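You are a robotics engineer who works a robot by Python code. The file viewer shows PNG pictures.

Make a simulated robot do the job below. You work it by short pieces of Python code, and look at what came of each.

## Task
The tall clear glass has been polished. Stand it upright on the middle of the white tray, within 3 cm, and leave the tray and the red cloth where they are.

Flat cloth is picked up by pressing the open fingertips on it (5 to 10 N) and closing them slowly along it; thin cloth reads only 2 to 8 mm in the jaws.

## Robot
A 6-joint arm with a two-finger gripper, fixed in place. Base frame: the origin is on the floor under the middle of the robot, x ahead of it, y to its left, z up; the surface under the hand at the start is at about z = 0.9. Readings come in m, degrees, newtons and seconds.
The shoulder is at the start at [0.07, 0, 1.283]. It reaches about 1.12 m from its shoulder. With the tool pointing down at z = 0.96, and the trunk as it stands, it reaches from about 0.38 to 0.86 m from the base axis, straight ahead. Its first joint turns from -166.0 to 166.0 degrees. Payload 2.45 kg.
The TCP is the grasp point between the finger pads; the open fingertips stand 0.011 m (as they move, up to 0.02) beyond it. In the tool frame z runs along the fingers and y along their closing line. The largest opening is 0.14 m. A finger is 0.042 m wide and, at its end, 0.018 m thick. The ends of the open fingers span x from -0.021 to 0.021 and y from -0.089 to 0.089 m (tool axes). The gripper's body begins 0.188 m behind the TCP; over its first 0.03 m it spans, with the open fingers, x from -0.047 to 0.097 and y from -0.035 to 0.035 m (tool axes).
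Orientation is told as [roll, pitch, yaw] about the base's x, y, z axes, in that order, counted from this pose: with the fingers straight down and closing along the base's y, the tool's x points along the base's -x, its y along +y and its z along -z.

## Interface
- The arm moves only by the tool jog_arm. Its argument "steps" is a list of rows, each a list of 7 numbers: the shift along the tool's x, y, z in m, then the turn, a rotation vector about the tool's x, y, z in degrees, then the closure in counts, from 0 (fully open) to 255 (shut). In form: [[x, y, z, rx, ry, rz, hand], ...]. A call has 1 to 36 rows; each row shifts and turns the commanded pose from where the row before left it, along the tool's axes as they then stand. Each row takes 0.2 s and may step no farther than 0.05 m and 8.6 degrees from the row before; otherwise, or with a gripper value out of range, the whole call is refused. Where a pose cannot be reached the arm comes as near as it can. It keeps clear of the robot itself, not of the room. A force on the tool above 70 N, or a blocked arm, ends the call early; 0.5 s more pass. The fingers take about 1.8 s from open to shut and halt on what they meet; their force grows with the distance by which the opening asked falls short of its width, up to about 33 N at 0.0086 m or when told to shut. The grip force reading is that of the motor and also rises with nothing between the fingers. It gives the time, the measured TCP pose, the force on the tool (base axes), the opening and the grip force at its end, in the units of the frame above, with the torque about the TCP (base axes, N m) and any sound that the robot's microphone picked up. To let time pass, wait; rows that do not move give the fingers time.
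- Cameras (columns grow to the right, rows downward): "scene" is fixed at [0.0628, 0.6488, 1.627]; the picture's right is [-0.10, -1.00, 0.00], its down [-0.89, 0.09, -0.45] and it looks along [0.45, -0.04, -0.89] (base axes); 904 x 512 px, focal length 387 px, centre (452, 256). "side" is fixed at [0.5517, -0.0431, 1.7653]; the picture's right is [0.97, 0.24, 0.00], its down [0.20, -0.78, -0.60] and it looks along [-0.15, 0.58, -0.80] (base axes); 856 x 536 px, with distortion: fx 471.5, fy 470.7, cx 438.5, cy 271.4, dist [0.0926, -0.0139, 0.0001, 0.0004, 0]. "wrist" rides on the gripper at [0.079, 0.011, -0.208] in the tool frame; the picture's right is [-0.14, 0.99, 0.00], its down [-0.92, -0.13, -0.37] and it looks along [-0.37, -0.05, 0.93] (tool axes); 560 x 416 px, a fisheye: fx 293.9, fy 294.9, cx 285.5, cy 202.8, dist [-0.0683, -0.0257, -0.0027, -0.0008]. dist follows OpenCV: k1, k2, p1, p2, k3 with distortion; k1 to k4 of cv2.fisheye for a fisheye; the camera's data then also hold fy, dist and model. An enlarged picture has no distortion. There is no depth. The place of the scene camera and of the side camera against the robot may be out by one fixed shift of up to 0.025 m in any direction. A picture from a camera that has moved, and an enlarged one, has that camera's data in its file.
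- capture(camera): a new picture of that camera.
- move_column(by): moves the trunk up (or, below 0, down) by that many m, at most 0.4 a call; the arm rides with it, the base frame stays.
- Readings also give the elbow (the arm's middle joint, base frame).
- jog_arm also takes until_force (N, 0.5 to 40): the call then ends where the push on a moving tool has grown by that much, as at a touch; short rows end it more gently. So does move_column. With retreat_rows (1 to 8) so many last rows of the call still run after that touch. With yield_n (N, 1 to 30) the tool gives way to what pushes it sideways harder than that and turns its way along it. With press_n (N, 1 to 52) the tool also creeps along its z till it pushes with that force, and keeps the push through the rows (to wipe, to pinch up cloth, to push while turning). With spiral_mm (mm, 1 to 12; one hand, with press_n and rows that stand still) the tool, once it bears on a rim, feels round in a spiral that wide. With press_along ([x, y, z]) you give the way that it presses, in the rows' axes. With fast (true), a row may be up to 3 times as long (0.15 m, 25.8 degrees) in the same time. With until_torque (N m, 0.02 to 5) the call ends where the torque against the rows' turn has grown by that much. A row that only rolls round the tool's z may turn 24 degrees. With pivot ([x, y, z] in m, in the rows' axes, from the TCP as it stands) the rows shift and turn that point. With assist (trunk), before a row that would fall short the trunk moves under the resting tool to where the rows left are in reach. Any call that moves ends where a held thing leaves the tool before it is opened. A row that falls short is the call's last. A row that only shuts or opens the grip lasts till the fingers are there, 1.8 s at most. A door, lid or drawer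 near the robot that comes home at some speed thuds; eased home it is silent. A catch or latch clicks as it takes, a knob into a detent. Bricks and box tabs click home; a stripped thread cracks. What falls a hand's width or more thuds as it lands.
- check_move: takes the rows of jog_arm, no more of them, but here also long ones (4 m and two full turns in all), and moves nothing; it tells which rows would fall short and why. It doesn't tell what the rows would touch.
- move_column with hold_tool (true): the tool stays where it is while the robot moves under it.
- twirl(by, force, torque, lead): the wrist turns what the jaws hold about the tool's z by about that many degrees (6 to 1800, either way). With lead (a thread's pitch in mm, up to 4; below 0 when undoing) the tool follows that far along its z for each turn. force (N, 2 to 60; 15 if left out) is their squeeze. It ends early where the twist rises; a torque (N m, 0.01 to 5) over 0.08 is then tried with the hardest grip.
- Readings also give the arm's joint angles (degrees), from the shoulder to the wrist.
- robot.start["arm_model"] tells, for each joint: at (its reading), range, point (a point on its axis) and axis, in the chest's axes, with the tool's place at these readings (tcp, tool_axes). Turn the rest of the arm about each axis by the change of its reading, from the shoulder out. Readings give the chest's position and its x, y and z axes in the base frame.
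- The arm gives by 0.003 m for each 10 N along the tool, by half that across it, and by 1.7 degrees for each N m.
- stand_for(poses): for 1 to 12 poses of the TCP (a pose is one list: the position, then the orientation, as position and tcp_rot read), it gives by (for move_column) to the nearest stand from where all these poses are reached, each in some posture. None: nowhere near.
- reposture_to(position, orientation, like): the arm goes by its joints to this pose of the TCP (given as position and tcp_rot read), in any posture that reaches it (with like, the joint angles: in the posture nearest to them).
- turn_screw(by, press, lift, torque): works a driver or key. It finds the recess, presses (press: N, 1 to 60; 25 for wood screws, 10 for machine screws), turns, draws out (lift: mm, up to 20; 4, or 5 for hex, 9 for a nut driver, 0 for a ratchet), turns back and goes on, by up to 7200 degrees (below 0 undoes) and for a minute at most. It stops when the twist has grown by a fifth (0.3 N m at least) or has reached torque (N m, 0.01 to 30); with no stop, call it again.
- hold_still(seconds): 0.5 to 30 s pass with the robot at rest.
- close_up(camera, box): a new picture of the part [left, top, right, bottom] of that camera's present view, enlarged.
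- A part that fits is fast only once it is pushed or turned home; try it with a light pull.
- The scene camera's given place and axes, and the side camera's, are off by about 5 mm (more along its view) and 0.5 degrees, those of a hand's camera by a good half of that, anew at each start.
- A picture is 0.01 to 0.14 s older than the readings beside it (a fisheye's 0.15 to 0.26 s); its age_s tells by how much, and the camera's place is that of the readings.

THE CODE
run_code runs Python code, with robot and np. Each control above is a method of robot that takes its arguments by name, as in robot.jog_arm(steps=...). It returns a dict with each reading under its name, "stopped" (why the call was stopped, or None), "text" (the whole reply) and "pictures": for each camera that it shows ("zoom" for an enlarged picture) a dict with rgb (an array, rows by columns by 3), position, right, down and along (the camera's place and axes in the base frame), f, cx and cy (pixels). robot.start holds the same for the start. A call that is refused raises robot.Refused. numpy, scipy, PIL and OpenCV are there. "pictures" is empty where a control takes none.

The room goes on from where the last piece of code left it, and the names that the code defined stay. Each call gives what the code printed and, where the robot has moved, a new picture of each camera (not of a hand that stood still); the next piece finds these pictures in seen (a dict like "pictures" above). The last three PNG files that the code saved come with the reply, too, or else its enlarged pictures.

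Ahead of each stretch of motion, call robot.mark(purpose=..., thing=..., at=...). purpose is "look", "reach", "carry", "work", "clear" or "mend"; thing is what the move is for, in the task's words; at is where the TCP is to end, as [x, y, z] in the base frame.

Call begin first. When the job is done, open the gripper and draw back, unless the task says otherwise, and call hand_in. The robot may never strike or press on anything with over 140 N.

Request:
begin()

```text
The code runs in /workdir/runs/start0.
t: 0.0
position: [0.2196, 0.439, 1.1871]
tcp_rot: [-0.1, 0.0, 0.1]
ft_force: [-1.0, -0.6, 0.7]
wrist_torque: [-0.02, -0.02, -0.03]
grip_width: 0.14
grasp_force: 0.0
joint angles: [-71.1, 11.4, 0.0, 111.8, 0.0, 56.8, 71.1]
elbow: [0.11, 0.1186, 1.6847]
trunk travel left (down, up): [-0.093, 0.137]
chest position: [0.0399, 0.0006, 1.2821]
chest axes: [[1.0, 0.0004, 0.0], [-0.0004, 1.0, 0.0], [0.0, 0.0, 1.0]]
at 0 s; pictures: scene, wrist, side
```

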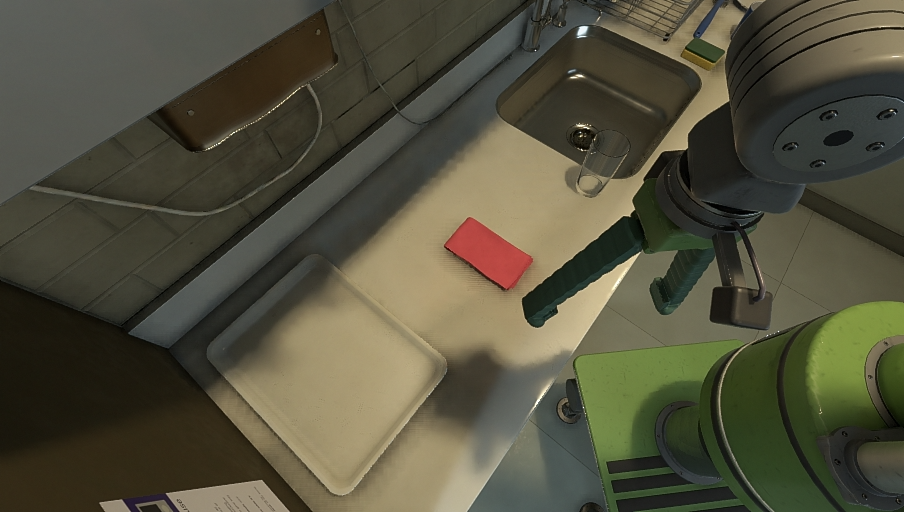

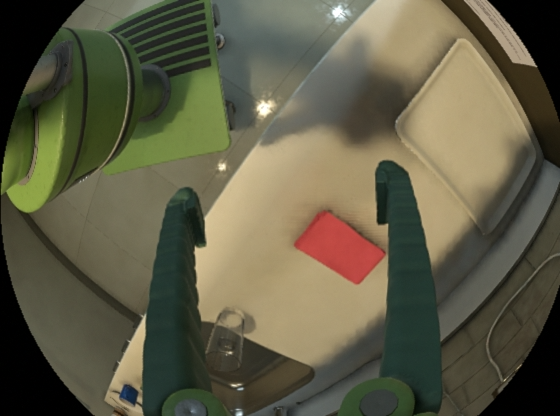

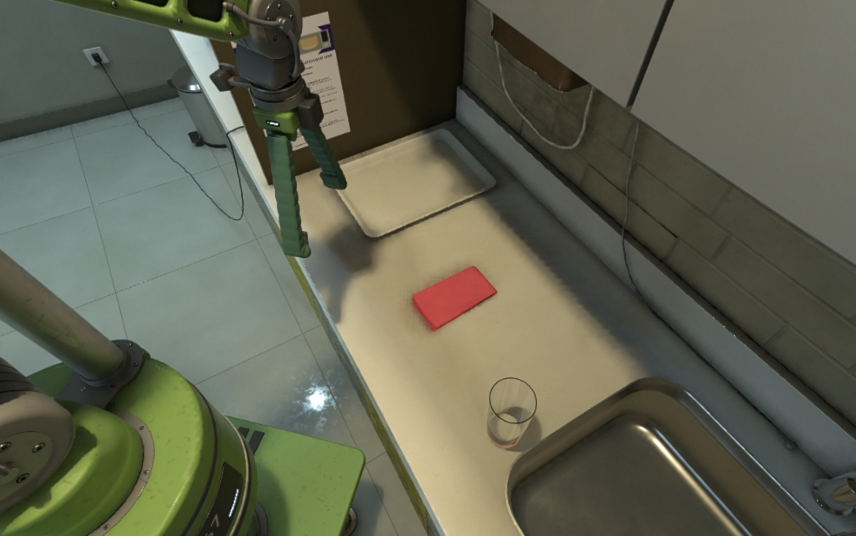

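```python
from PIL import Image
S=robot.start
print({k:v for k,v in S.items() if k not in('pictures',)})
for k,p in S['pictures'].items():
    print(k,{a:b for a,b in p.items() if a!='rgb'})
z1=robot.close_up(camera='scene',box=[550,110,660,210])
z2=robot.close_up(camera='side',box=[460,360,570,465])
z3=robot.close_up(camera='wrist',box=[180,290,280,390])
for z in (z1,z2,z3):
    print({a:b for a,b in z['pictures']['zoom'].items() if a!='rgb'}, z['pictures']['zoom']['rgb'].shape)
```

```text
{'stopped': None, 'text': 't: 0.0\nposition: [0.2196, 0.439, 1.1871]\ntcp_rot: [-0.1, 0.0, 0.1]\nft_force: [-1.0, -0.6, 0.7]\nwrist_torque: [-0.02, -0.02, -0.03]\ngrip_width: 0.14\ngrasp_force: 0.0\njoint angles: [-71.1, 11.4, 0.0, 111.8, 0.0, 56.8, 71.1]\nelbow: [0.11, 0.1186, 1.6847]\ntrunk travel left (down, up): [-0.093, 0.137]\nchest position: [0.0399, 0.0006, 1.2821]\nchest axes: [[1.0, 0.0004, 0.0], [-0.0004, 1.0, 0.0], [0.0, 0.0, 1.0]]', 't': 0.0, 'position': [0.2196, 0.439, 1.1871], 'tcp_rot': [-0.1, 0.0, 0.1], 'ft_force': [-1.0, -0.6, 0.7], 'wrist_torque': [-0.02, -0.02, -0.03], 'grip_width': 0.14, 'grasp_force': 0.0, 'joint angles': [-71.1, 11.4, 0.0, 111.8, 0.0, 56.8, 71.1], 'elbow': [0.11, 0.1186, 1.6847], 'trunk travel left (down, up)': [-0.093, 0.137], 'chest position': [0.0399, 0.0006, 1.2821], 'chest axes': [[1.0, 0.0004, 0.0], [-0.0004, 1.0, 0.0], [0.0, 0.0, 1.0]], 'arm_model': {'at': [-71.13, 11.38, 0.0, 111.77, 0.0, 56.85, 71.1], 'range': [[-164.0, 164.0], [-84.0, 118.0], [0.0, 0.0], [2.0, 147.0], [-164.0, 164.0], [-115.0, 115.0], [-172.0, 172.0]], 'point': [[0.03, 0.0, -0.175], [0.03, 0.0, 0.0], [0.038, 0.0233, 0.1223], [0.0692, 0.1148, 0.3999], [0.1096, 0.2329, 0.3663], [0.1803, 0.4398, 0.2235], [0.1803, 0.4398, 0.1535]], 'axis': [[0.0, 0.0, -1.0], [-0.9463, 0.3234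, 0.0], [0.0, 0.0, 0.0], [-0.9463, 0.3234, 0.0], [0.2708, 0.7922, -0.5469], [-0.9463, 0.3234, -0.0001], [0.0001, 0.0, -1.0]], 'slides': [False, False, False, False, False, False, False], 'tcp': [0.1803, 0.4398, -0.0965], 'tool_axes': [[-1.0, -0.0005, -0.0001], [-0.0005, 1.0, 0.0], [0.0001, 0.0, -1.0]]}}
scene {'position': array([0.0628, 0.6488, 1.627 ]), 'right': array([-0.0977, -0.9952,  0.    ]), 'down': array([-0.8877,  0.0872, -0.452 ]), 'along': array([ 0.4499, -0.0442, -0.892 ]), 'f': 387.1, 'cx': 452.0, 'cy': 256.0, 'age_s': 0.081}
wrist {'position': array([0.142 , 0.4519, 1.3953]), 'right': array([ 0.1381,  0.9904, -0.001 ]), 'down': array([ 0.921 , -0.128 ,  0.3681]), 'along': array([ 0.3645, -0.0517, -0.9298]), 'f': 293.9, 'cx': 285.5, 'cy': 202.8, 'fy': 294.9, 'dist': array([-0.0683, -0.0257, -0.0027, -0.0008]), 'model': 'fisheye', 'age_s': 0.22}
side {'position': array([ 0.5517, -0.0431,  1.7653]), 'right': array([0.9695, 0.245 , 0.    ]), 'down': array([ 0.196 , -0.7757, -0.5999]), 'along': array([-0.147 ,  0.5816, -0.8001]), 'f': 471.5, 'cx': 438.5, 'cy': 271.4, 'fy': 470.7, 'dist': array([ 0.0926, -0.0139,  0.0001,  0.0004,  0.    ]), 'model': 'radial', 'age_s': 0.068}
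{'position': array([0.0628, 0.6488, 1.627 ]), 'right': array([-0.0977, -0.9952,  0.    ]), 'down': array([-0.8877,  0.0872, -0.452 ]), 'along': array([ 0.4499, -0.0442, -0.892 ]), 'f': 1981.8, 'cx': -331.4, 'cy': 747.5, 'age_s': 0.081} (512, 904, 3)
{'position': array([ 0.5517, -0.0431,  1.7653]), 'right': array([0.9695, 0.245 , 0.    ]), 'down': array([ 0.196 , -0.7757, -0.5999]), 'along': array([-0.147 ,  0.5816, -0.8001]), 'f': 2450.6, 'cx': 34.7, 'cy': -456.4, 'age_s': 0.068} (537, 856, 3)
{'position': array([0.142 , 0.4519, 1.3953]), 'right': array([ 0.1381,  0.9904, -0.001 ]), 'down': array([ 0.921 , -0.128 ,  0.3681]), 'along': array([ 0.3645, -0.0517, -0.9298]), 'f': 1050.5, 'cx': 539.4, 'cy': -322.2, 'age_s': 0.22} (560, 560, 3)
at 0 s; pictures: 002_zoom.png, 003_zoom.png, 004_zoom.png
```

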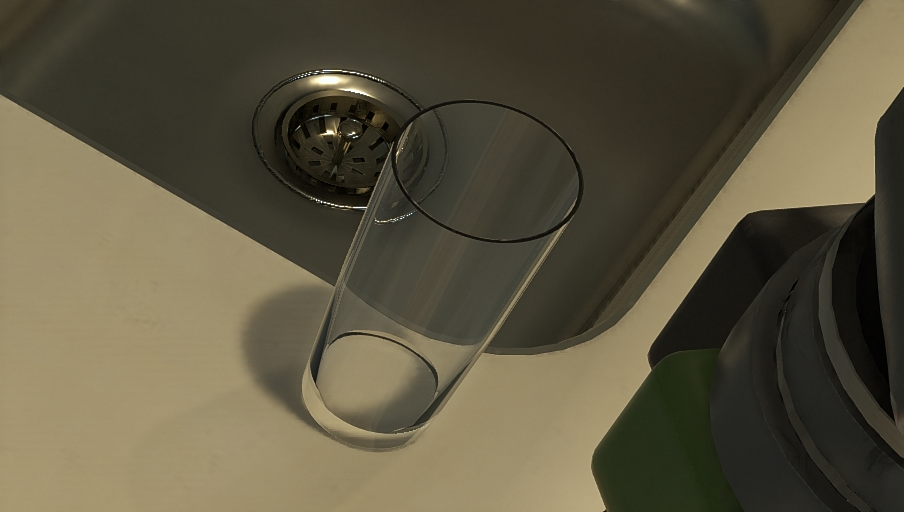

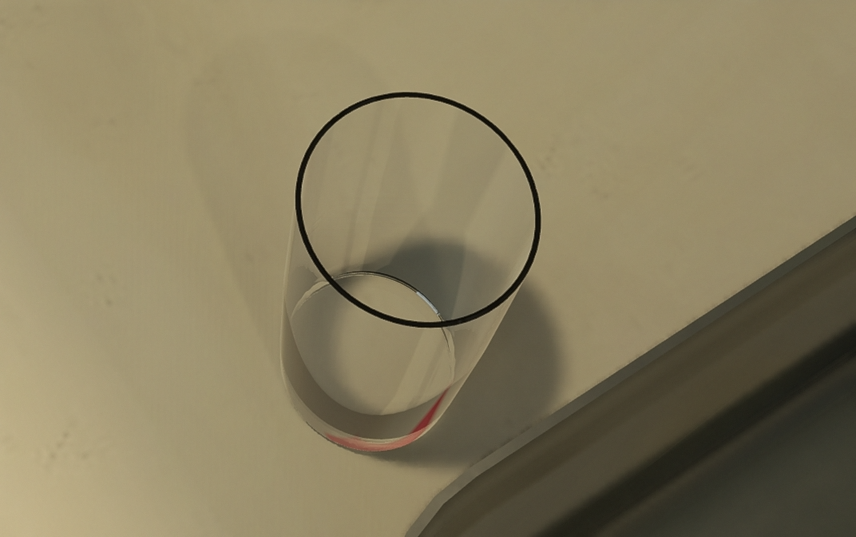

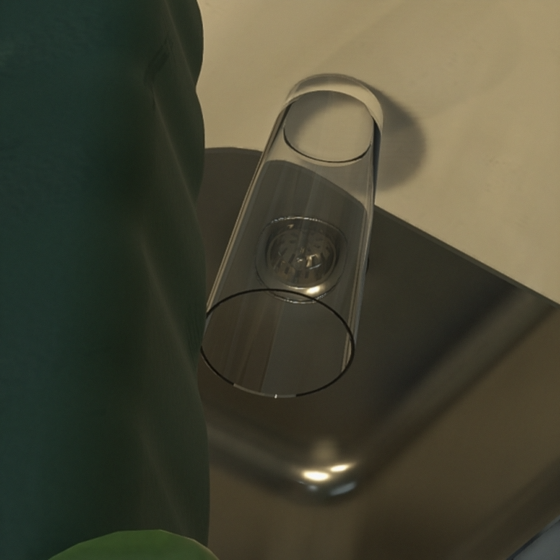

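```python
import cv2
Z={'scene':z1['pictures']['zoom'],'side':z2['pictures']['zoom'],'wrist':z3['pictures']['zoom']}
def ray(p,u,v):
    fy=p.get('fy',p['f'])
    if 'dist' in p:
        K=np.array([[p['f'],0,p['cx']],[0,fy,p['cy']],[0,0,1.]])
        pts=np.array([[[u,v]]],float)
        if p['model']=='fisheye': x,y=cv2.fisheye.undistortPoints(pts,K,np.array(p['dist'],float))[0,0]
        else: x,y=cv2.undistortPoints(pts,K,np.array(p['dist'],float))[0,0]
    else: x=(u-p['cx'])/p['f']; y=(v-p['cy'])/fy
    d=np.array(p['along'])+x*np.array(p['right'])+y*np.array(p['down'])
    return np.array(p['position'],float),d/np.linalg.norm(d)
def proj(p,X):
    X=np.atleast_2d(X)-np.array(p['position'])
    C=np.stack([X@p['right'],X@p['down'],X@p['along']],1)
    fy=p.get('fy',p['f'])
    K=np.array([[p['f'],0,p['cx']],[0,fy,p['cy']],[0,0,1.]])
    if 'dist' in p:
        if p['model']=='fisheye': return cv2.fisheye.projectPoints(C[None],np.zeros(3),np.zeros(3),K,np.array(p['dist'],float))[0].reshape(-1,2)
        return cv2.projectPoints(C,np.zeros(3),np.zeros(3),K,np.array(p['dist'],float))[0].reshape(-1,2)
    return np.stack([p['f']*C[:,0]/C[:,2]+p['cx'],fy*C[:,1]/C[:,2]+p['cy']],1)
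def tri(rays):
    A=np.zeros((3,3));b=np.zeros(3)
    for o,d in rays:
        M=np.eye(3)-np.outer(d,d);A+=M;b+=M@o
    X=np.linalg.solve(A,b)
    return X,[np.round((np.eye(3)-np.outer(d,d))@(X-o),4) for o,d in rays]
def onz(p,u,v,z):
    o,d=ray(p,u,v);return o+d*(z-o[2])/d[2]
rim={'scene':(487,171),'side':(418,209.5),'wrist':(278,343)}
bot={'scene':(376,383),'side':(372,355),'wrist':(328,126)}
for nm,t in (('rim',rim),('innerbottom',bot)):
    print(nm,tri([ray(Z[k],*t[k]) for k in t]))
    for a,b in (('scene','side'),('scene','wrist'),('side','wrist')):
        print('  ',a,b,tri([ray(Z[k],*t[k]) for k in (a,b)]))
t1=robot.close_up(camera='scene',box=[190,240,470,505])['pictures']['zoom']
t2=robot.close_up(camera='side',box=[310,110,510,250])['pictures']['zoom']
t3=robot.close_up(camera='wrist',box=[370,25,560,245])['pictures']['zoom']
for z in (t1,t2,t3):
    print({a:b for a,b in z.items() if a!='rgb'}, z['rgb'].shape)
```

```text
rim (array([0.5939522 , 0.26643319, 1.03807871]), [array([ 0.0064, -0.0048,  0.0087]), array([-0.0015,  0.0005,  0.0001]), array([-0.005 ,  0.0042, -0.0088])])
   scene side (array([0.59412762, 0.2694847 , 1.02499143]), [array([0.002 , 0.0016, 0.0008]), array([-0.002 , -0.0016, -0.0008])])
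   scene wrist (array([0.55792421, 0.28609118, 1.07091381]), [array([ 0.0015, -0.0075,  0.0061]), array([-0.0015,  0.0075, -0.0061])])
   side wrist (array([0.59549929, 0.2624473 , 1.04854495]), [array([0.0007, 0.0009, 0.0004]), array([-0.0007, -0.0009, -0.0004])])
innerbottom (array([0.59453456, 0.26623695, 0.90190693]), [array([ 0.0074, -0.0059,  0.0083]), array([-0.0015, -0.0005, -0.0003]), array([-0.0059,  0.0063, -0.008 ])])
   scene side (array([0.59453942, 0.27012082, 0.8871501 ]), [array([0.0023, 0.0017, 0.0007]), array([-0.0023, -0.0017, -0.0007])])
   scene wrist (array([0.57062537, 0.27879361, 0.92980561]), [array([ 0.0042, -0.0082,  0.0072]), array([-0.0042,  0.0082, -0.0072])])
   side wrist (array([0.59538935, 0.26200557, 0.91526752]), [array([-0., -0., -0.]), array([0., 0., 0.])])
{'position': array([0.0628, 0.6488, 1.627 ]), 'right': array([-0.0977, -0.9952,  0.    ]), 'down': array([-0.8877,  0.0872, -0.452 ]), 'along': array([ 0.4499, -0.0442, -0.892 ]), 'f': 747.8, 'cx': 687.7, 'cy': 30.9, 'age_s': 0.081} (512, 904, 3)
{'position': array([ 0.5517, -0.0431,  1.7653]), 'right': array([0.9695, 0.245 , 0.    ]), 'down': array([ 0.196 , -0.7757, -0.5999]), 'along': array([-0.147 ,  0.5816, -0.8001]), 'f': 1825.0, 'cx': 536.8, 'cy': 618.9, 'age_s': 0.068} (537, 856, 3)
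{'position': array([0.142 , 0.4519, 1.3953]), 'right': array([ 0.1381,  0.9904, -0.001 ]), 'down': array([ 0.921 , -0.128 ,  0.3681]), 'along': array([ 0.3645, -0.0517, -0.9298]), 'f': 231.3, 'cx': 64.0, 'cy': 495.7, 'age_s': 0.22} (560, 560, 3)
at 0 s; pictures: 005_zoom.png, 006_zoom.png, 007_zoom.png
```

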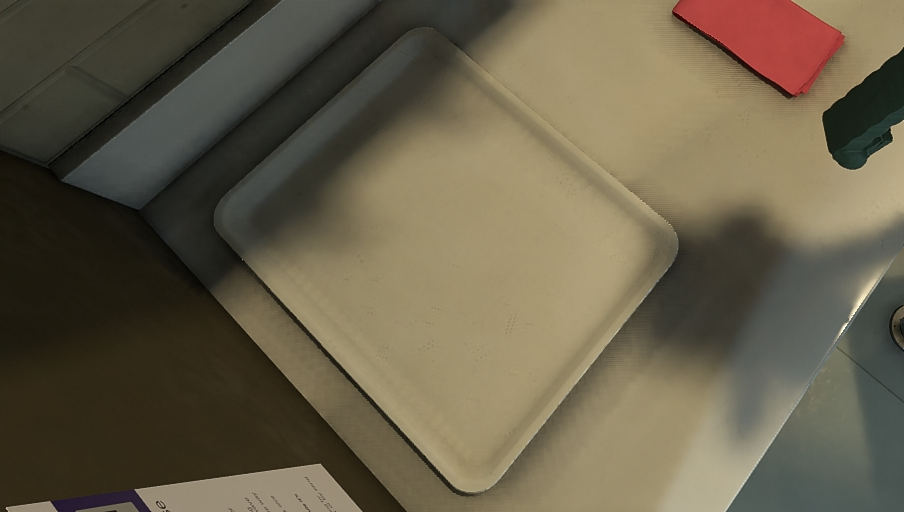

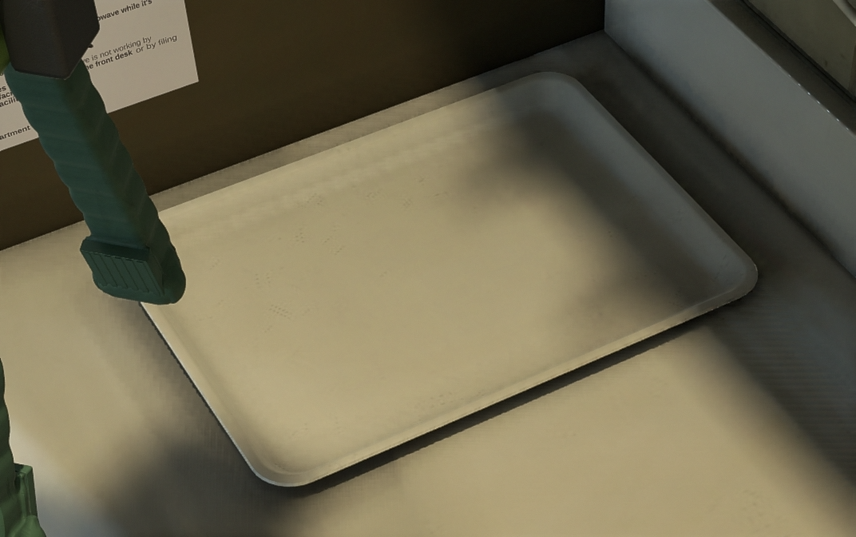

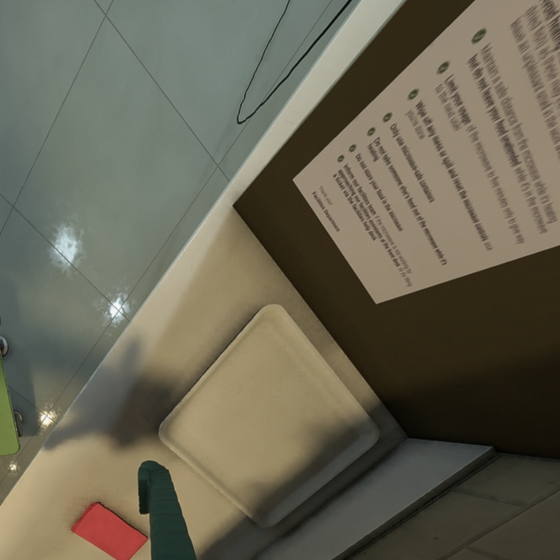

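```python
from scipy.spatial.transform import Rotation as Rot
R0=np.diag([-1.,1,-1])
def Rof(rpy): return Rot.from_euler('xyz',rpy,degrees=True).as_matrix()@R0
def rpyof(R): return Rot.from_matrix(R@R0.T).as_euler('xyz',degrees=True)
P0=np.array(S['position']);Rs=Rof(S['tcp_rot'])
g1=robot.close_up(camera='scene',box=[500,200,740,345])['pictures']['zoom']
g2=robot.close_up(camera='side',box=[230,100,390,270])['pictures']['zoom']
def drawfingers(p,P,R,name,w=0.07):
    im=p['rgb'].copy()
    for s in(-1,1):
        pts=np.array([[x,s*y,0.011] for x,y in((-.021,w),(.021,w),(.021,w+.019),(-.021,w+.019))])
        uv=proj(p,P+pts@R.T)
        cv2.polylines(im,[np.round(uv*16).astype(np.int32)],True,(255,0,255),1,cv2.LINE_AA,4)
    Image.fromarray(im).save(name)
drawfingers(g1,P0,Rs,'g1.png');drawfingers(g2,P0,Rs,'g2.png')
g3=robot.close_up(camera='wrist',box=[140,120,440,320])['pictures']['zoom']
drawfingers(g3,P0,Rs,'g3.png')
```

```text
at 0 s; pictures: g1.png, g2.png, g3.png
```

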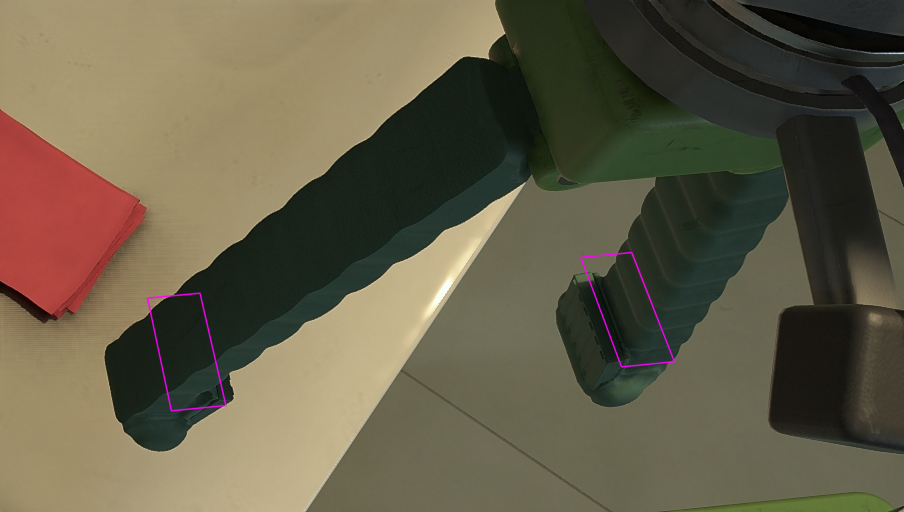

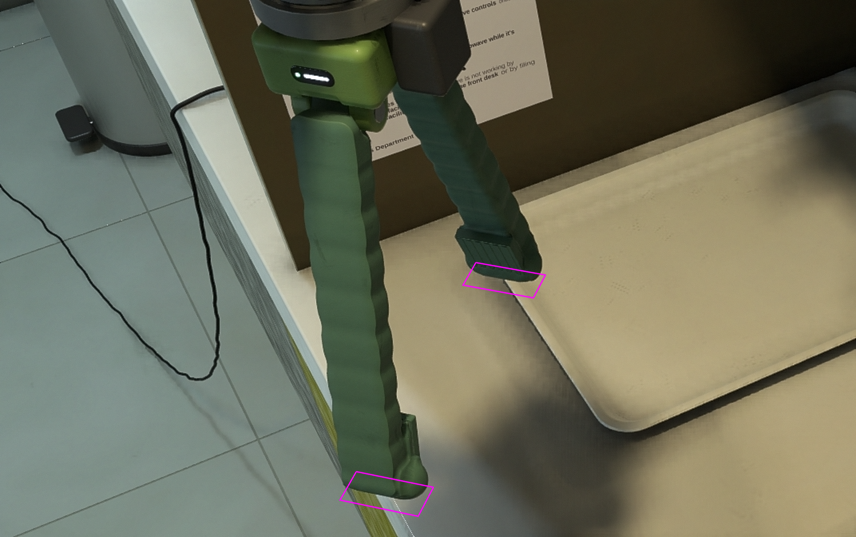

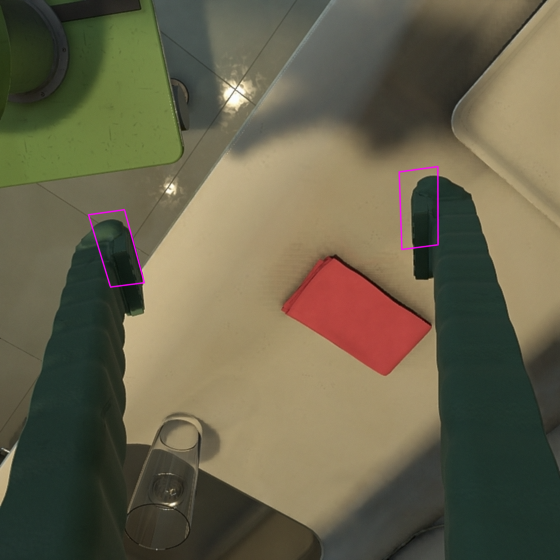

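```python
c1=robot.close_up(camera='scene',box=[430,205,600,335])['pictures']['zoom']
c2=robot.close_up(camera='side',box=[390,250,520,340])['pictures']['zoom']
c3=robot.close_up(camera='wrist',box=[285,185,400,300])['pictures']['zoom']
```

```text
at 0 s; pictures: 011_zoom.png, 012_zoom.png, 013_zoom.png
```

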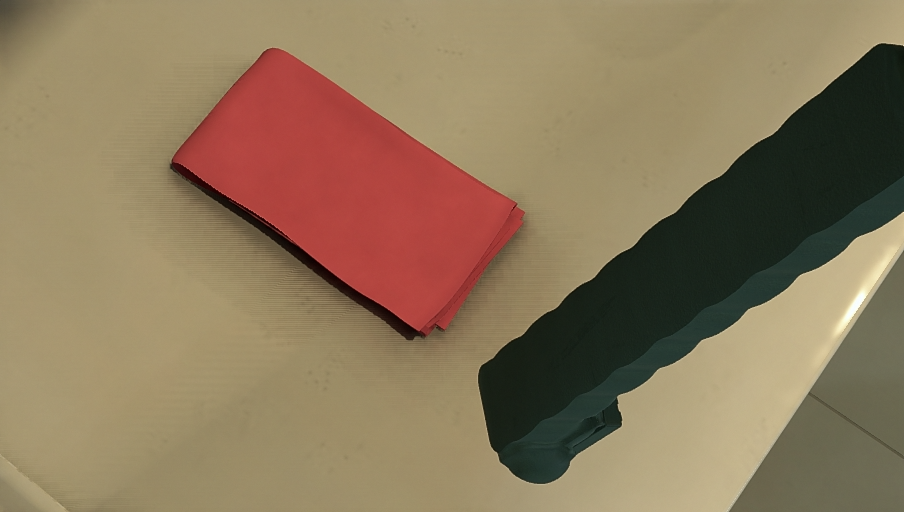

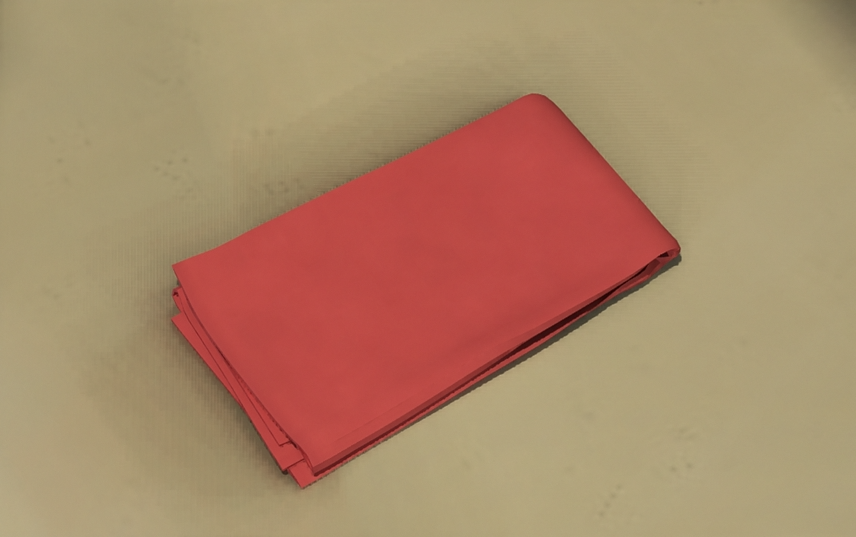

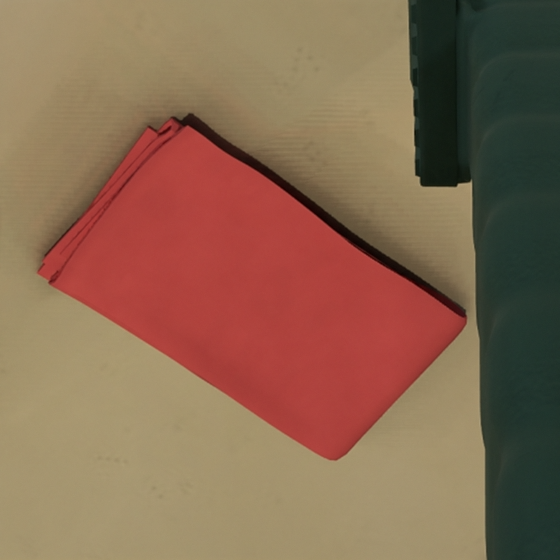

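```python
f1=robot.close_up(camera='scene',box=[620,245,720,330])['pictures']['zoom']
f2=robot.close_up(camera='side',box=[265,155,365,265])['pictures']['zoom']
f3=robot.close_up(camera='wrist',box=[345,145,435,235])['pictures']['zoom']
```

```text
at 0 s; pictures: 014_zoom.png, 015_zoom.png, 016_zoom.png
```

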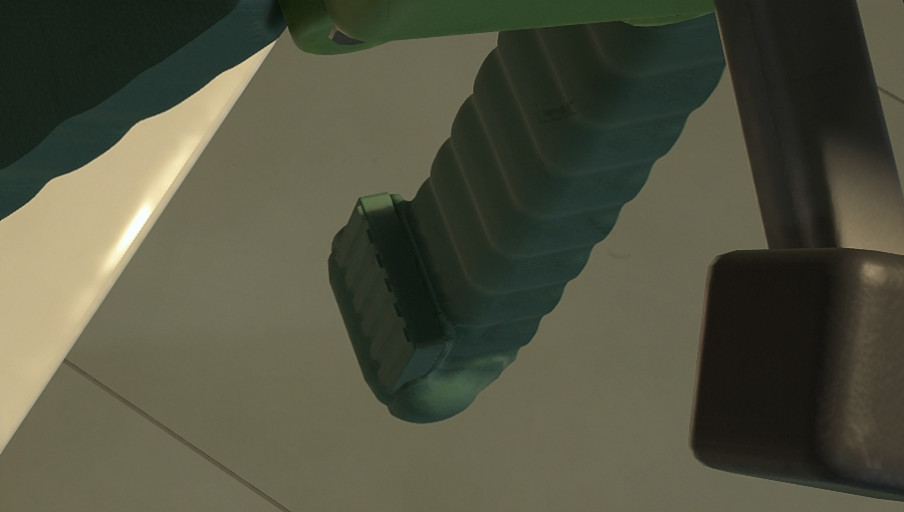

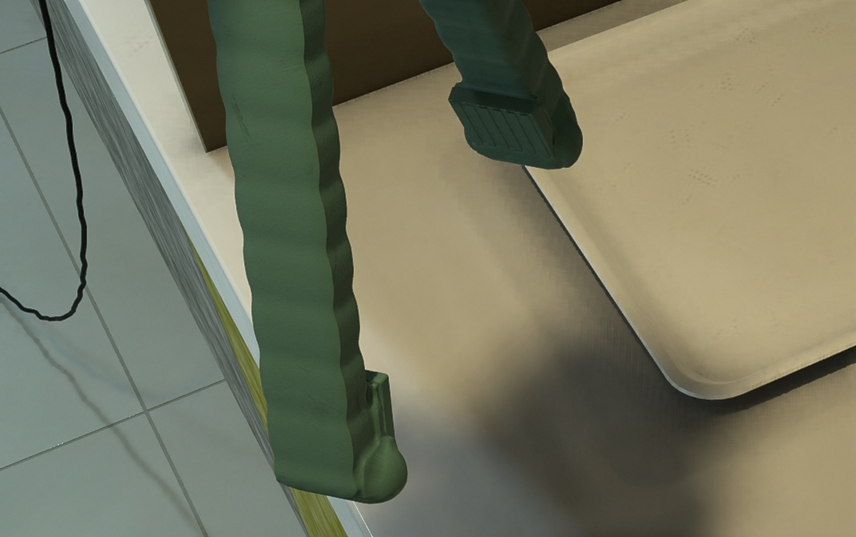

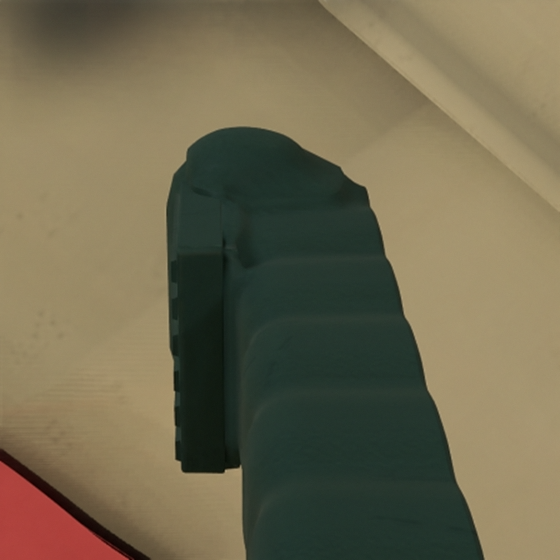

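```python
from scipy.optimize import least_squares
obs={
'A':[('scene',c1,525,213),('side',c2,304,488),('wrist',c3,37,272)],
'B':[('scene',c1,445,331),('side',c2,170,319),('wrist',c3,149,126)],
'B2':[('scene',c1,419,331),('side',c2,173,265),('wrist',c3,188,126)],
'C':[('scene',c1,172,161),('side',c2,538,95),('wrist',c3,466,319)],
'D':[('scene',c1,272,48),('side',c2,679,250),('wrist',c3,335,460)],
'rim':[(k,Z[k],*rim[k]) for k in rim],
'wall':[('scene',t1,139,209),('side',t2,604,31),('wrist',t3,408,438)],
'panel':[('side',f2,207,152),('wrist',t3,233,206)],
'paper':[('scene',t1,321,464),('side',t2,199,81),('wrist',t3,377,303)],
'paper2':[('scene',t1,6,507),('wrist',t3,293,179)],
}
pad=[('scene',f1,359,199,-1,-1),('scene',f1,414,347,1,-1),('side',f2,449,99,1,1),('side',f2,531,113,-1,1),('wrist',f3,177,249,1,1),('wrist',f3,181,472,-1,1),('wrist',g3,144,313,-1,-1)]
cams=['scene','side','wrist']
def corr(p,c,x,Rt=None):
    i=cams.index(c);q=dict(p);t=x[6*i:6*i+3];r=x[6*i+3:6*i+6]
    if c=='wrist' and Rt is not None:
        D=Rt@Rs.T;t=D@t;r=D@r
    R=Rot.from_rotvec(r).as_matrix()
    q['position']=np.array(p['position'])+t
    for k in('right','down','along'):q[k]=R@np.array(p[k])
    return q
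names=list(obs)
X0=np.concatenate([np.zeros(18),[0.018,0.07,-0.02],np.zeros(3)]+[tri([ray(p,u,v) for c,p,u,v in obs[n]])[0] for n in names])
def angres(q,u,v,X):
    o,d=ray(q,u,v);e=X-o;e/=np.linalg.norm(e);return np.cross(d,e)
def res(x,common=True):
    r=[]
    for j,n in enumerate(names):
        X=x[24+3*j:27+3*j]
        for c,p,u,v in obs[n]: r+=list(angres(corr(p,c,x),u,v,X)/0.0012)
    a,b,cz=x[18:21]
    for c,p,u,v,sx,sy in pad: r+=list(angres(corr(p,c,x),u,v,P0+Rs@np.array([sx*a,sy*b,cz]))/0.002)
    sh=x[21:24]
    s=0.005 if common else 0.015
    r+=list((x[0:3]-sh)/s)+list((x[6:9]-sh)/s)+list(sh/0.015)+list(x[12:15]/0.002)
    r+=list(x[3:6]/0.007)+list(x[9:12]/0.007)+list(x[15:18]/0.004)+[(b-0.0705)/0.001]
    return np.array(r)
for common in(False,True):
    sol=least_squares(res,X0,args=(common,));x=sol.x
    print('cost',sol.cost)
    for i,c in enumerate(cams):print(c,x[6*i:6*i+3].round(4),np.degrees(x[6*i+3:6*i+6]).round(2))
    print('pad',x[18:21].round(4))
    cov=np.linalg.inv(sol.jac.T@sol.jac);sd=np.sqrt(np.diag(cov))
    for j,n in enumerate(names):print(n,x[24+3*j:27+3*j].round(4),sd[24+3*j:27+3*j].round(4))
XC=x
```

```text
cost 6578.620322914093
scene [ 0.1896 -0.0512 -0.0355] [-3.71 17.04 -5.37]
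side [-0.1597  0.2142 -0.2319] [ 3.35  1.62 -1.96]
wrist [-0.0218  0.0131  0.0016] [-1.21 -5.72 -4.23]
pad [ 0.0135  0.0673 -0.045 ]
A [0.3174 0.4312 1.1191] [0.0015 0.0006 0.0042]
B [0.2833 0.4662 1.1137] [0.0011 0.0006 0.0043]
B2 [0.2829 0.4757 1.118 ] [0.0011 0.0007 0.0042]
C [0.3492 0.5387 1.122 ] [0.0019 0.0014 0.0042]
D [0.3813 0.4994 1.1304] [0.0023 0.001  0.0042]
rim [0.41   0.3303 1.2114] [0.0026 0.0016 0.0034]
wall [0.2758 0.8691 1.1048] [0.0017 0.006  0.0048]
panel [0.0187 0.6476 1.0837] [0.003  0.0035 0.0056]
paper [0.1199 0.7793 1.1082] [0.0016 0.0048 0.0047]
paper2 [-1096361.0175  2674483.2751 -3673716.5256] [5.89341219e+10 1.43764937e+11 1.97478118e+11]
cost 8023.859992187969
scene [ 0.1851 -0.0002  0.0237] [-4.11 15.52 -3.82]
side [-0.0698  0.1133 -0.1505] [ 2.    3.07 -1.11]
wrist [-0.0451  0.0163  0.001 ] [-1.25 -5.24 -3.46]
pad [ 0.0172  0.0818 -0.003 ]
code6:46: RuntimeWarning: invalid value encountered in sqrt
  cov=np.linalg.inv(sol.jac.T@sol.jac);sd=np.sqrt(np.diag(cov))
A [0.3572 0.4255 1.0221] [0.0014 0.0008 0.0038]
B [0.3094 0.472  1.018 ] [0.0012 0.0007 0.0038]
B2 [0.3086 0.4847 1.0245] [0.0012 0.0008 0.0038]
C [0.3973 0.5707 1.0274] [0.0018 0.0013 0.0039]
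D [0.4429 0.5191 1.0359] [0.0021 0.0011 0.0038]
rim [0.4903 0.2902 1.1414] [0.0024 0.0015 0.0033]
wall [0.2888 1.0021 1.0121] [0.0019 0.005  0.0043]
panel [-0.0334  0.6859  1.0176] [0.0028 0.0034 0.0056]
paper [0.0874 0.8735 1.0256] [0.0017 0.0042 0.0043]
paper2 [-1946542.3376  4591757.8671 -6405316.4105] [nan nan nan]
at 0 s; pictures: none, as the robot has not moved
```

```python
obs.pop('paper2');names=list(obs)
X0=np.concatenate([np.zeros(18),[0.018,0.07,-0.02],np.zeros(3)]+[tri([ray(p,u,v) for c,p,u,v in obs[n]])[0] for n in names])
for common in(False,True):
    sol=least_squares(res,X0,args=(common,),loss='soft_l1',f_scale=2);x=sol.x
    print('cost',sol.cost,np.abs(sol.fun).max())
    for i,c in enumerate(cams):print(c,x[6*i:6*i+3].round(4),np.degrees(x[6*i+3:6*i+6]).round(2))
    print('pad',x[18:21].round(4))
    cov=np.linalg.inv(sol.jac.T@sol.jac);sd=np.sqrt(np.diag(cov))
    for j,n in enumerate(names):print(n,x[24+3*j:27+3*j].round(4),sd[24+3*j:27+3*j].round(4))
XC=x
```

```text
cost 16.791762788197754 5.449638116270278
scene [ 0.007  -0.004   0.0167] [-0.4  -0.04 -0.1 ]
side [ 0.0159 -0.0227  0.0117] [0.03 0.2  0.11]
wrist [-0.0062 -0.0025 -0.0002] [-0.05  0.08 -0.04]
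pad [ 0.0164  0.0651 -0.0202]
A [0.4295 0.4234 0.883 ] [0.0049 0.0013 0.0115]
B [0.3627 0.4809 0.8854] [0.0035 0.0015 0.0114]
B2 [0.3597 0.4968 0.8973] [0.0034 0.0017 0.0111]
C [0.477  0.6162 0.8898] [0.0059 0.0041 0.0114]
D [0.5439 0.5521 0.8946] [0.0073 0.0029 0.0113]
rim [0.6094 0.2514 1.0326] [0.0086 0.0042 0.0084]
wall [0.3054 1.1732 0.8844] [0.0034 0.0168 0.0122]
panel [-0.1181  0.7553  0.883 ] [0.009  0.0092 0.0148]
paper [0.0614 0.9288 0.9688] [0.0038 0.0111 0.01  ]
cost 17.88976967265982 6.813572348811775
scene [ 0.0095 -0.0085  0.0115] [-0.37 -0.1  -0.07]
side [ 0.0093 -0.0129  0.0069] [-0.06  0.15  0.11]
wrist [-0.0045 -0.0026 -0.0001] [-0.08  0.05 -0.03]
pad [ 0.0161  0.0637 -0.0242]
A [0.426  0.4235 0.8925] [0.0025 0.0012 0.0054]
B [0.3604 0.48   0.895 ] [0.002  0.0012 0.0054]
B2 [0.3574 0.4956 0.9066] [0.0019 0.0012 0.0053]
C [0.4726 0.6127 0.8992] [0.0029 0.0022 0.0055]
D [0.5384 0.5499 0.9039] [0.0035 0.0018 0.0055]
rim [0.6026 0.2548 1.0395] [0.0037 0.0021 0.0044]
wall [0.304  1.1596 0.8933] [0.0027 0.0086 0.0068]
panel [-0.1115  0.749   0.8925] [0.0062 0.0068 0.0108]
paper [0.0647 0.919  0.9769] [0.0022 0.0055 0.0055]
at 0 s; pictures: none, as the robot has not moved
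```

```python
x=XC
for j,n in enumerate(names):
    for c,p,u,v in obs[n]: print(n,c,(proj(corr(p,c,x),x[24+3*j:27+3*j])[0]-[u,v]).round(1),round(p['f']))
a,b,cz=x[18:21]
for c,p,u,v,sx,sy in pad: print('pad',c,sx,sy,(proj(corr(p,c,x),P0+Rs@np.array([sx*a,sy*b,cz]))[0]-[u,v]).round(1),round(p['f']))
for c,p,u,v,sx,sy in pad:
    o,d=ray(p,u,v);o=Rs.T@(o-P0);d=Rs.T@d
    print(c,sx,sy,(o+d*(sy*0.07-o[1])/d[1]).round(4),(o+d*(-0.02-o[2])/d[2]).round(4))
f4=robot.close_up(camera='wrist',box=[150,175,240,265])['pictures']['zoom']
```

```text
A scene [-0.  -0.1] 1524
A side [-1.6  1.3] 2810
A wrist [0.4 0.4] 1273
B scene [-0.7  0.3] 1524
B side [-0.3 -0.4] 2810
B wrist [-0.4  0.4] 1273
B2 scene [-0.2 -0.2] 1524
B2 side [-0.8  0.5] 2810
B2 wrist [0.1 0.2] 1273
C scene [1.2 0.6] 1524
C side [1.6 0.2] 2810
C wrist [0.8 0.1] 1273
D scene [ 0.6 -0.4] 1524
D side [-0.5  1.2] 2810
D wrist [ 0.7 -0. ] 1273
rim scene [-0.1 -1.5] 1982
rim side [ 0.6 -1.1] 2451
rim wrist [-0.4 -0.8] 1050
wall scene [0.2 0.4] 748
wall side [ 0.4 -0.4] 1825
wall wrist [-0.   0.1] 231
panel side [ 1.9 -0.5] 2312
panel wrist [-0.1 -0.1] 231
paper scene [-0.4 -0.3] 748
paper side [-2.3 -0.8] 1825
paper wrist [-0.4  0.2] 231
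pad scene -1 -1 [-0.5 -1.6] 2332
pad scene 1 -1 [0.4 1.7] 2332
pad side 1 1 [-0.4  1. ] 2312
pad side -1 1 [2.1 2. ] 2312
pad wrist 1 1 [-0.   0.1] 1484
pad wrist -1 1 [ 1.2 -0.7] 1484
pad wrist -1 -1 [-0.6  0.1] 446
scene -1 -1 [-0.0171 -0.07    0.0187] [-0.0024 -0.0464 -0.02  ]
scene 1 -1 [ 0.0167 -0.07    0.0185] [ 0.0284 -0.0466 -0.02  ]
side 1 1 [ 0.0176  0.07   -0.0254] [ 0.021   0.0754 -0.02  ]
side -1 1 [-0.0133  0.07   -0.0256] [-0.01    0.0756 -0.02  ]
wrist 1 1 [ 0.0073  0.07   -0.0129] [ 0.0098  0.0679 -0.02  ]
wrist -1 1 [-0.0274  0.07   -0.0124] [-0.0233  0.0678 -0.02  ]
wrist -1 -1 [-0.0337 -0.07   -0.0004] [-0.0232 -0.0622 -0.02  ]
at 0 s; pictures: 017_zoom.png
```

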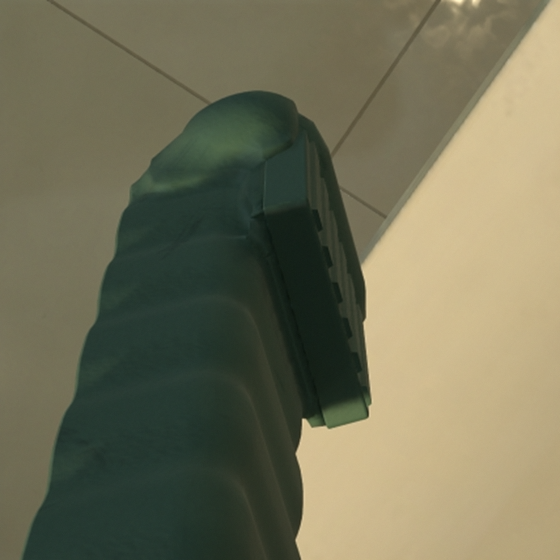

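```python
pad[-1]=('wrist',f4,368,417,-1,-1);pad.append(('wrist',f4,309,207,1,-1))
def res2(x,common=True):
    r=res(x,common);r[-1]=(x[19]-0.064)/0.004;return r
for common in(False,True):
    sol=least_squares(res2,XC,args=(common,),loss='soft_l1',f_scale=2);x=sol.x
    print('cost',sol.cost,np.abs(sol.fun).max())
    for i,c in enumerate(cams):print(c,x[6*i:6*i+3].round(4),np.degrees(x[6*i+3:6*i+6]).round(2))
    print('pad',x[18:21].round(4))
    for j,n in enumerate(names):print(n,x[24+3*j:27+3*j].round(4))
XC=x
PT={n:x[24+3*j:27+3*j] for j,n in enumerate(names)}
C=lambda p,c:corr(p,c,XC)
def circ(P):
    A=np.c_[2*P[:,:2],np.ones(len(P))];s=np.linalg.lstsq(A,(P[:,:2]**2).sum(1),rcond=None)[0];return s[:2].round(4),np.sqrt(s[2]+s[0]**2+s[1]**2).round(4)
zr=PT['rim'][2];zc=np.mean([PT['wall'][2],PT['panel'][2]])
print('rim side',circ(np.array([onz(C(Z['side'],'side'),u,v,zr) for u,v in[(295,198),(408,92),(541,220),(432,328)]])))
print('rim scene',circ(np.array([onz(C(Z['scene'],'scene'),u,v,zr) for u,v in[(391,158),(468,99),(584,186),(505,243)]])))
print('base side',circ(np.array([onz(C(Z['side'],'side'),u,v,zc) for u,v in[(281,368),(303,422),(372,453),(425,434)]])))
print('base scene',circ(np.array([onz(C(Z['scene'],'scene'),u,v,zc) for u,v in[(302,390),(325,432),(380,451),(418,437)]])))
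# tray edges
edges={'scene':(t1,[[(445,37),(668,222)],[(672,264),(492,484)],[(445,482),(221,236)],[(222,200),(404,36)]]),
'side':(t2,[[(315,482),(742,296)],[(143,306),(252,468)],[(165,209),(525,76)],[(580,85),(750,257)]]),
'wrist':(t3,[[(166,445),(256,523)],[(164,422),(260,310)],[(287,312),(375,425)],[(372,447),(278,523)]])}
def inter(a,b):
    t=np.linalg.solve(np.c_[a[1]-a[0],b[0]-b[1]],b[0]-a[0]);return a[0]+t[0]*(a[1]-a[0])
for zt in(zc+0.01,zc+0.02):
  for c,(p,E) in edges.items():
    L=[np.array([onz(C(p,c),u,v,zt)[:2] for u,v in e]) for e in E]
    K=np.array([inter(L[i],L[(i+1)%4]) for i in range(4)])
    print(round(zt,3),c,K.mean(0).round(4),K.round(3).tolist())
k1=robot.close_up(camera='scene',box=[0,0,420,240])['pictures']['zoom']
k2=robot.close_up(camera='side',box=[440,0,856,290])['pictures']['zoom']
```

```text
cost 6.367141148754707 1.6049656120192073
scene [ 0.014  -0.0129  0.0079] [-0.31 -0.04 -0.16]
side [ 0.0002 -0.0043  0.0015] [-0.04  0.04 -0.02]
wrist [-0.0019 -0.0032 -0.0001] [ 0.01  0.06 -0.11]
pad [ 0.0153  0.0614 -0.0307]
A [0.4223 0.4239 0.9035]
B [0.358  0.4792 0.9061]
B2 [0.3551 0.4945 0.9176]
C [0.4683 0.6091 0.9102]
D [0.5326 0.5475 0.9146]
rim [0.595  0.2583 1.0469]
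wall [0.3042 1.1457 0.9046]
panel [-0.1029  0.7428  0.9045]
paper [0.0692 0.9101 0.9861]
cost 7.303728672198427 1.5477030049216687
scene [ 0.0117 -0.0107  0.0108] [-0.29 -0.07 -0.12]
side [ 0.006  -0.0111  0.008 ] [-0.09  0.07  0.01]
wrist [-0.0028 -0.0031 -0.0001] [ 0.    0.07 -0.08]
pad [ 0.0155  0.0621 -0.0285]
A [0.4254 0.4237 0.8961]
B [0.3602 0.4798 0.8988]
B2 [0.3572 0.4953 0.9105]
C [0.472  0.6116 0.9029]
D [0.5373 0.5491 0.9073]
rim [0.6009 0.2557 1.0415]
wall [0.3053 1.1557 0.8972]
panel [-0.1072  0.7464  0.8982]
paper [0.067  0.9162 0.9804]
rim side (array([0.6004, 0.2562]), np.float64(0.038))
rim scene (array([0.6011, 0.2553]), np.float64(0.0377))
base side (array([0.5999, 0.2536]), np.float64(0.0301))
base scene (array([0.5977, 0.2582]), np.float64(0.0296))
0.908 scene [0.2536 0.8521] [[0.219, 0.617], [0.02, 0.82], [0.288, 1.085], [0.487, 0.886]]
0.908 side [0.2496 0.8582] [[0.216, 0.623], [0.014, 0.824], [0.284, 1.093], [0.485, 0.893]]
0.908 wrist [0.2556 0.857 ] [[0.221, 0.622], [0.018, 0.822], [0.293, 1.092], [0.491, 0.892]]
0.918 scene [0.2512 0.8492] [[0.217, 0.617], [0.021, 0.818], [0.286, 1.079], [0.482, 0.883]]
0.918 side [0.2532 0.8476] [[0.22, 0.615], [0.02, 0.814], [0.287, 1.079], [0.486, 0.882]]
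0.918 wrist [0.2532 0.8486] [[0.219, 0.619], [0.02, 0.814], [0.29, 1.079], [0.484, 0.883]]
at 0 s; pictures: 018_zoom.png, 019_zoom.png
```

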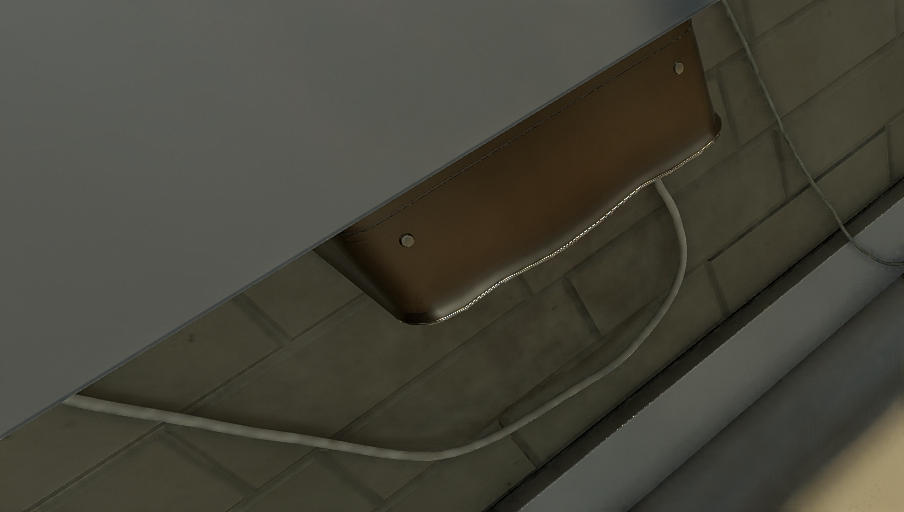

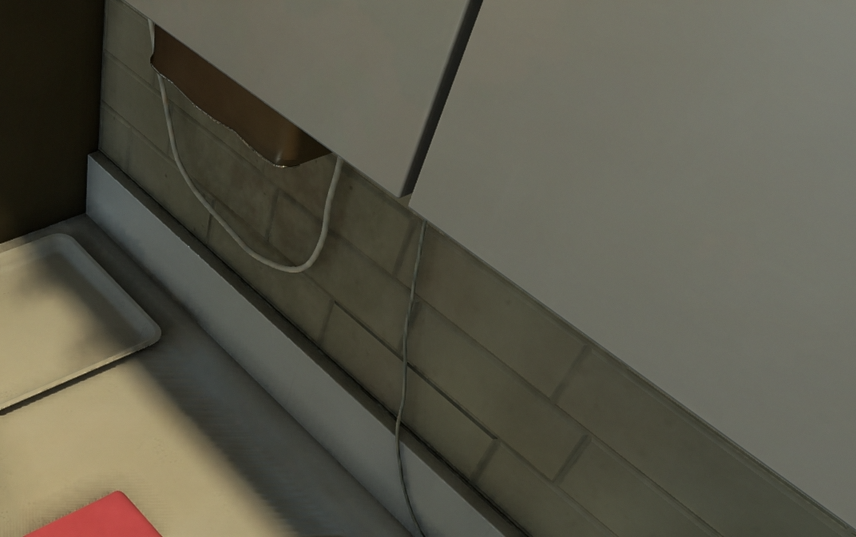

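```python
def plane(p,a,b):
    o,d1=ray(p,*a);_,d2=ray(p,*b);n=np.cross(d1,d2);n/=np.linalg.norm(n);return n,n@o
n1,e1=plane(C(k1,'scene'),(0,439),(722,0));n2,e2=plane(C(k2,'side'),(123,0),(856,531))
dd=np.cross(n1,n2);dd/=np.linalg.norm(dd)
cab=np.linalg.solve(np.array([n1,n2,dd]),[e1,e2,dd@[0.25,0.85,1.4]]);print('cab edge',cab,dd)
nw=PT['wall']-PT['panel'];nw[2]=0;nw/=np.linalg.norm(nw);aw=np.array([-nw[1],nw[0],0])
print(nw,aw,'cab n',cab@nw,'wall',PT['wall']@nw,'panel a',PT['wall']@aw,'panel front n',PT['panel']@nw)
G=np.array([0.599,0.256,0.0]);T=np.array([0.2525,0.8485,0])
print('glass n,a',G@nw,G@aw,'tray',T@nw,T@aw)
M=S['arm_model'];at=np.array(M['at']);rng=np.array(M['range']);chest=np.array(S['chest position'])
def fk(q):
    R=np.eye(3);t=np.zeros(3);pts=[]
    for i in range(7):
        p=np.array(M['point'][i]);pts.append(R@p+t+chest)
        Ri=Rot.from_rotvec(np.array(M['axis'][i])*np.radians(q[i]-at[i])).as_matrix()
        t=R@(p-Ri@p)+t;R=R@Ri
    return R@np.array(M['tcp'])+t+chest,R@np.array(M['tool_axes']).T,np.array(pts)
def ik(P,R,q0):
    idx=[0,1,3,4,5,6]
    def f(v):
        q=np.zeros(7);q[idx]=v;p,r,_=fk(q);return np.r_[p-P,0.3*Rot.from_matrix(r@R.T).as_rotvec()]
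    s=least_squares(f,np.clip(np.array(q0)[idx],rng[idx,0]+.01,rng[idx,1]-.01),bounds=(rng[idx,0],rng[idx,1]));q=np.zeros(7);q[idx]=s.x
    return q,np.linalg.norm(s.fun)
for tilt in(45,55,65):
    for nm,P,yaw,back in(('pre',G,26,0.11),('grasp',G,26,0),('lift',G+[0,0,0.07],26,0),('place',T,75,0),('above',T+[0,0,0.07],75,0),('ret',T,75,0.14)):
        R=Rof([0,-tilt,yaw]);p=P+[0,0,0.99]-back*R[:,2]
        q,e=ik(p,R,at);pts=fk(q)[2]
        print(tilt,nm,q.round(1),round(e,4),'elbow',pts[3].round(2),'n',(pts[3]@nw).round(2),'wrist',pts[5].round(2),(pts[5]@nw).round(2))
```

```text
cab edge [0.20760679 0.80020238 1.49897188] [-0.73165577  0.68104547  0.02927304]
[0.70975924 0.70444433 0.        ] [-0.70444433  0.70975924  0.        ] cab n 0.7110488737061804 wall 1.0308208019415066 panel a 0.6052641132803946 panel front n 0.44972158714927696
glass n,a 0.6054835355287688 -0.24026378878970128 tray 0.7769352246775253 0.4243585237217266
45 pre [-25.5  18.3   0.  147.   -0.8 -28.3   0.3] 0.017 elbow [0.22 0.07 1.66] n 0.21 wrist [0.35 0.13 1.3 ] 0.34
45 grasp [-2.560e+01  3.630e+01  0.000e+00  1.373e+02 -4.000e-01 -3.860e+01
  1.000e-01] 0.0 elbow [0.32 0.12 1.59] n 0.31 wrist [0.4  0.16 1.22] 0.39
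45 lift [-25.6  25.    0.  138.2  -0.6 -28.2   0.2] 0.0 elbow [0.26 0.09 1.64] n 0.25 wrist [0.4  0.16 1.29] 0.39
45 place [-78.8  55.3   0.   84.9  27.8  -5.8 -25. ] 0.0 elbow [0.14 0.36 1.49] n 0.35 wrist [0.19 0.63 1.22] 0.58
45 above [-78.8  48.7   0.   85.7 -76.5   2.8  79.2] 0.0 elbow [0.14 0.33 1.53] n 0.33 wrist [0.19 0.63 1.29] 0.58
45 ret [-79.6  36.    0.  106.5  23.7  -8.  -20.3] 0.0 elbow [0.12 0.27 1.6 ] n 0.28 wrist [0.17 0.53 1.32] 0.5
55 pre [-25.3  26.5   0.  147.   -1.  -42.6   0.3] 0.0582 elbow [0.27 0.1  1.64] n 0.26 wrist [0.35 0.13 1.26] 0.34
55 grasp [-25.6  42.9   0.  141.1  -0.4 -59.1  -0. ] 0.0 elbow [0.35 0.14 1.56] n 0.35 wrist [0.36 0.14 1.17] 0.36
55 lift [-2.560e+01  3.030e+01  0.000e+00  1.436e+02 -5.000e-01 -4.880e+01
  1.000e-01] 0.0 elbow [0.29 0.11 1.62] n 0.28 wrist [0.36 0.14 1.24] 0.36
55 place [-79.1  56.5   0.   91.7   8.5 -23.3  -5.4] 0.0 elbow [0.14 0.36 1.48] n 0.35 wrist [0.18 0.6  1.17] 0.55
55 above [-79.1  49.1   0.   93.5  11.  -17.8  -8.1] 0.0 elbow [0.13 0.34 1.52] n 0.33 wrist [0.18 0.6  1.24] 0.55
55 ret [-80.   38.4   0.  116.1   8.3 -29.6  -4.4] 0.0 elbow [0.12 0.29 1.58] n 0.29 wrist [0.15 0.48 1.25] 0.45
65 pre [-24.5  55.8   0.  147.   -1.9 -91.   -0.6] 0.0784 elbow [0.4  0.15 1.48] n 0.39 wrist [0.3  0.11 1.11] 0.29
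65 grasp [-2.550e+01  5.190e+01  0.000e+00  1.422e+02 -4.000e-01 -7.910e+01
 -1.000e-01] 0.0 elbow [0.39 0.15 1.51] n 0.38 wrist [0.34 0.13 1.13] 0.33
65 lift [-25.5  38.8   0.  146.3  -0.4 -70.1  -0. ] 0.0 elbow [0.33 0.13 1.58] n 0.33 wrist [0.34 0.13 1.2 ] 0.33
65 place [-79.3  59.8   0.   95.3   6.  -40.2  -2.8] 0.0 elbow [0.14 0.37 1.46] n 0.36 wrist [0.18 0.57 1.13] 0.53
65 above [-79.3  51.8   0.   98.3   6.7 -35.2  -3.7] 0.0 elbow [0.14 0.35 1.51] n 0.34 wrist [0.18 0.57 1.2 ] 0.53
65 ret [-80.5  44.9   0.  121.5   6.3 -51.5  -1.6] 0.0 elbow [0.12 0.32 1.55] n 0.31 wrist [0.14 0.45 1.18] 0.42
at 0 s; pictures: none, as the robot has not moved
```

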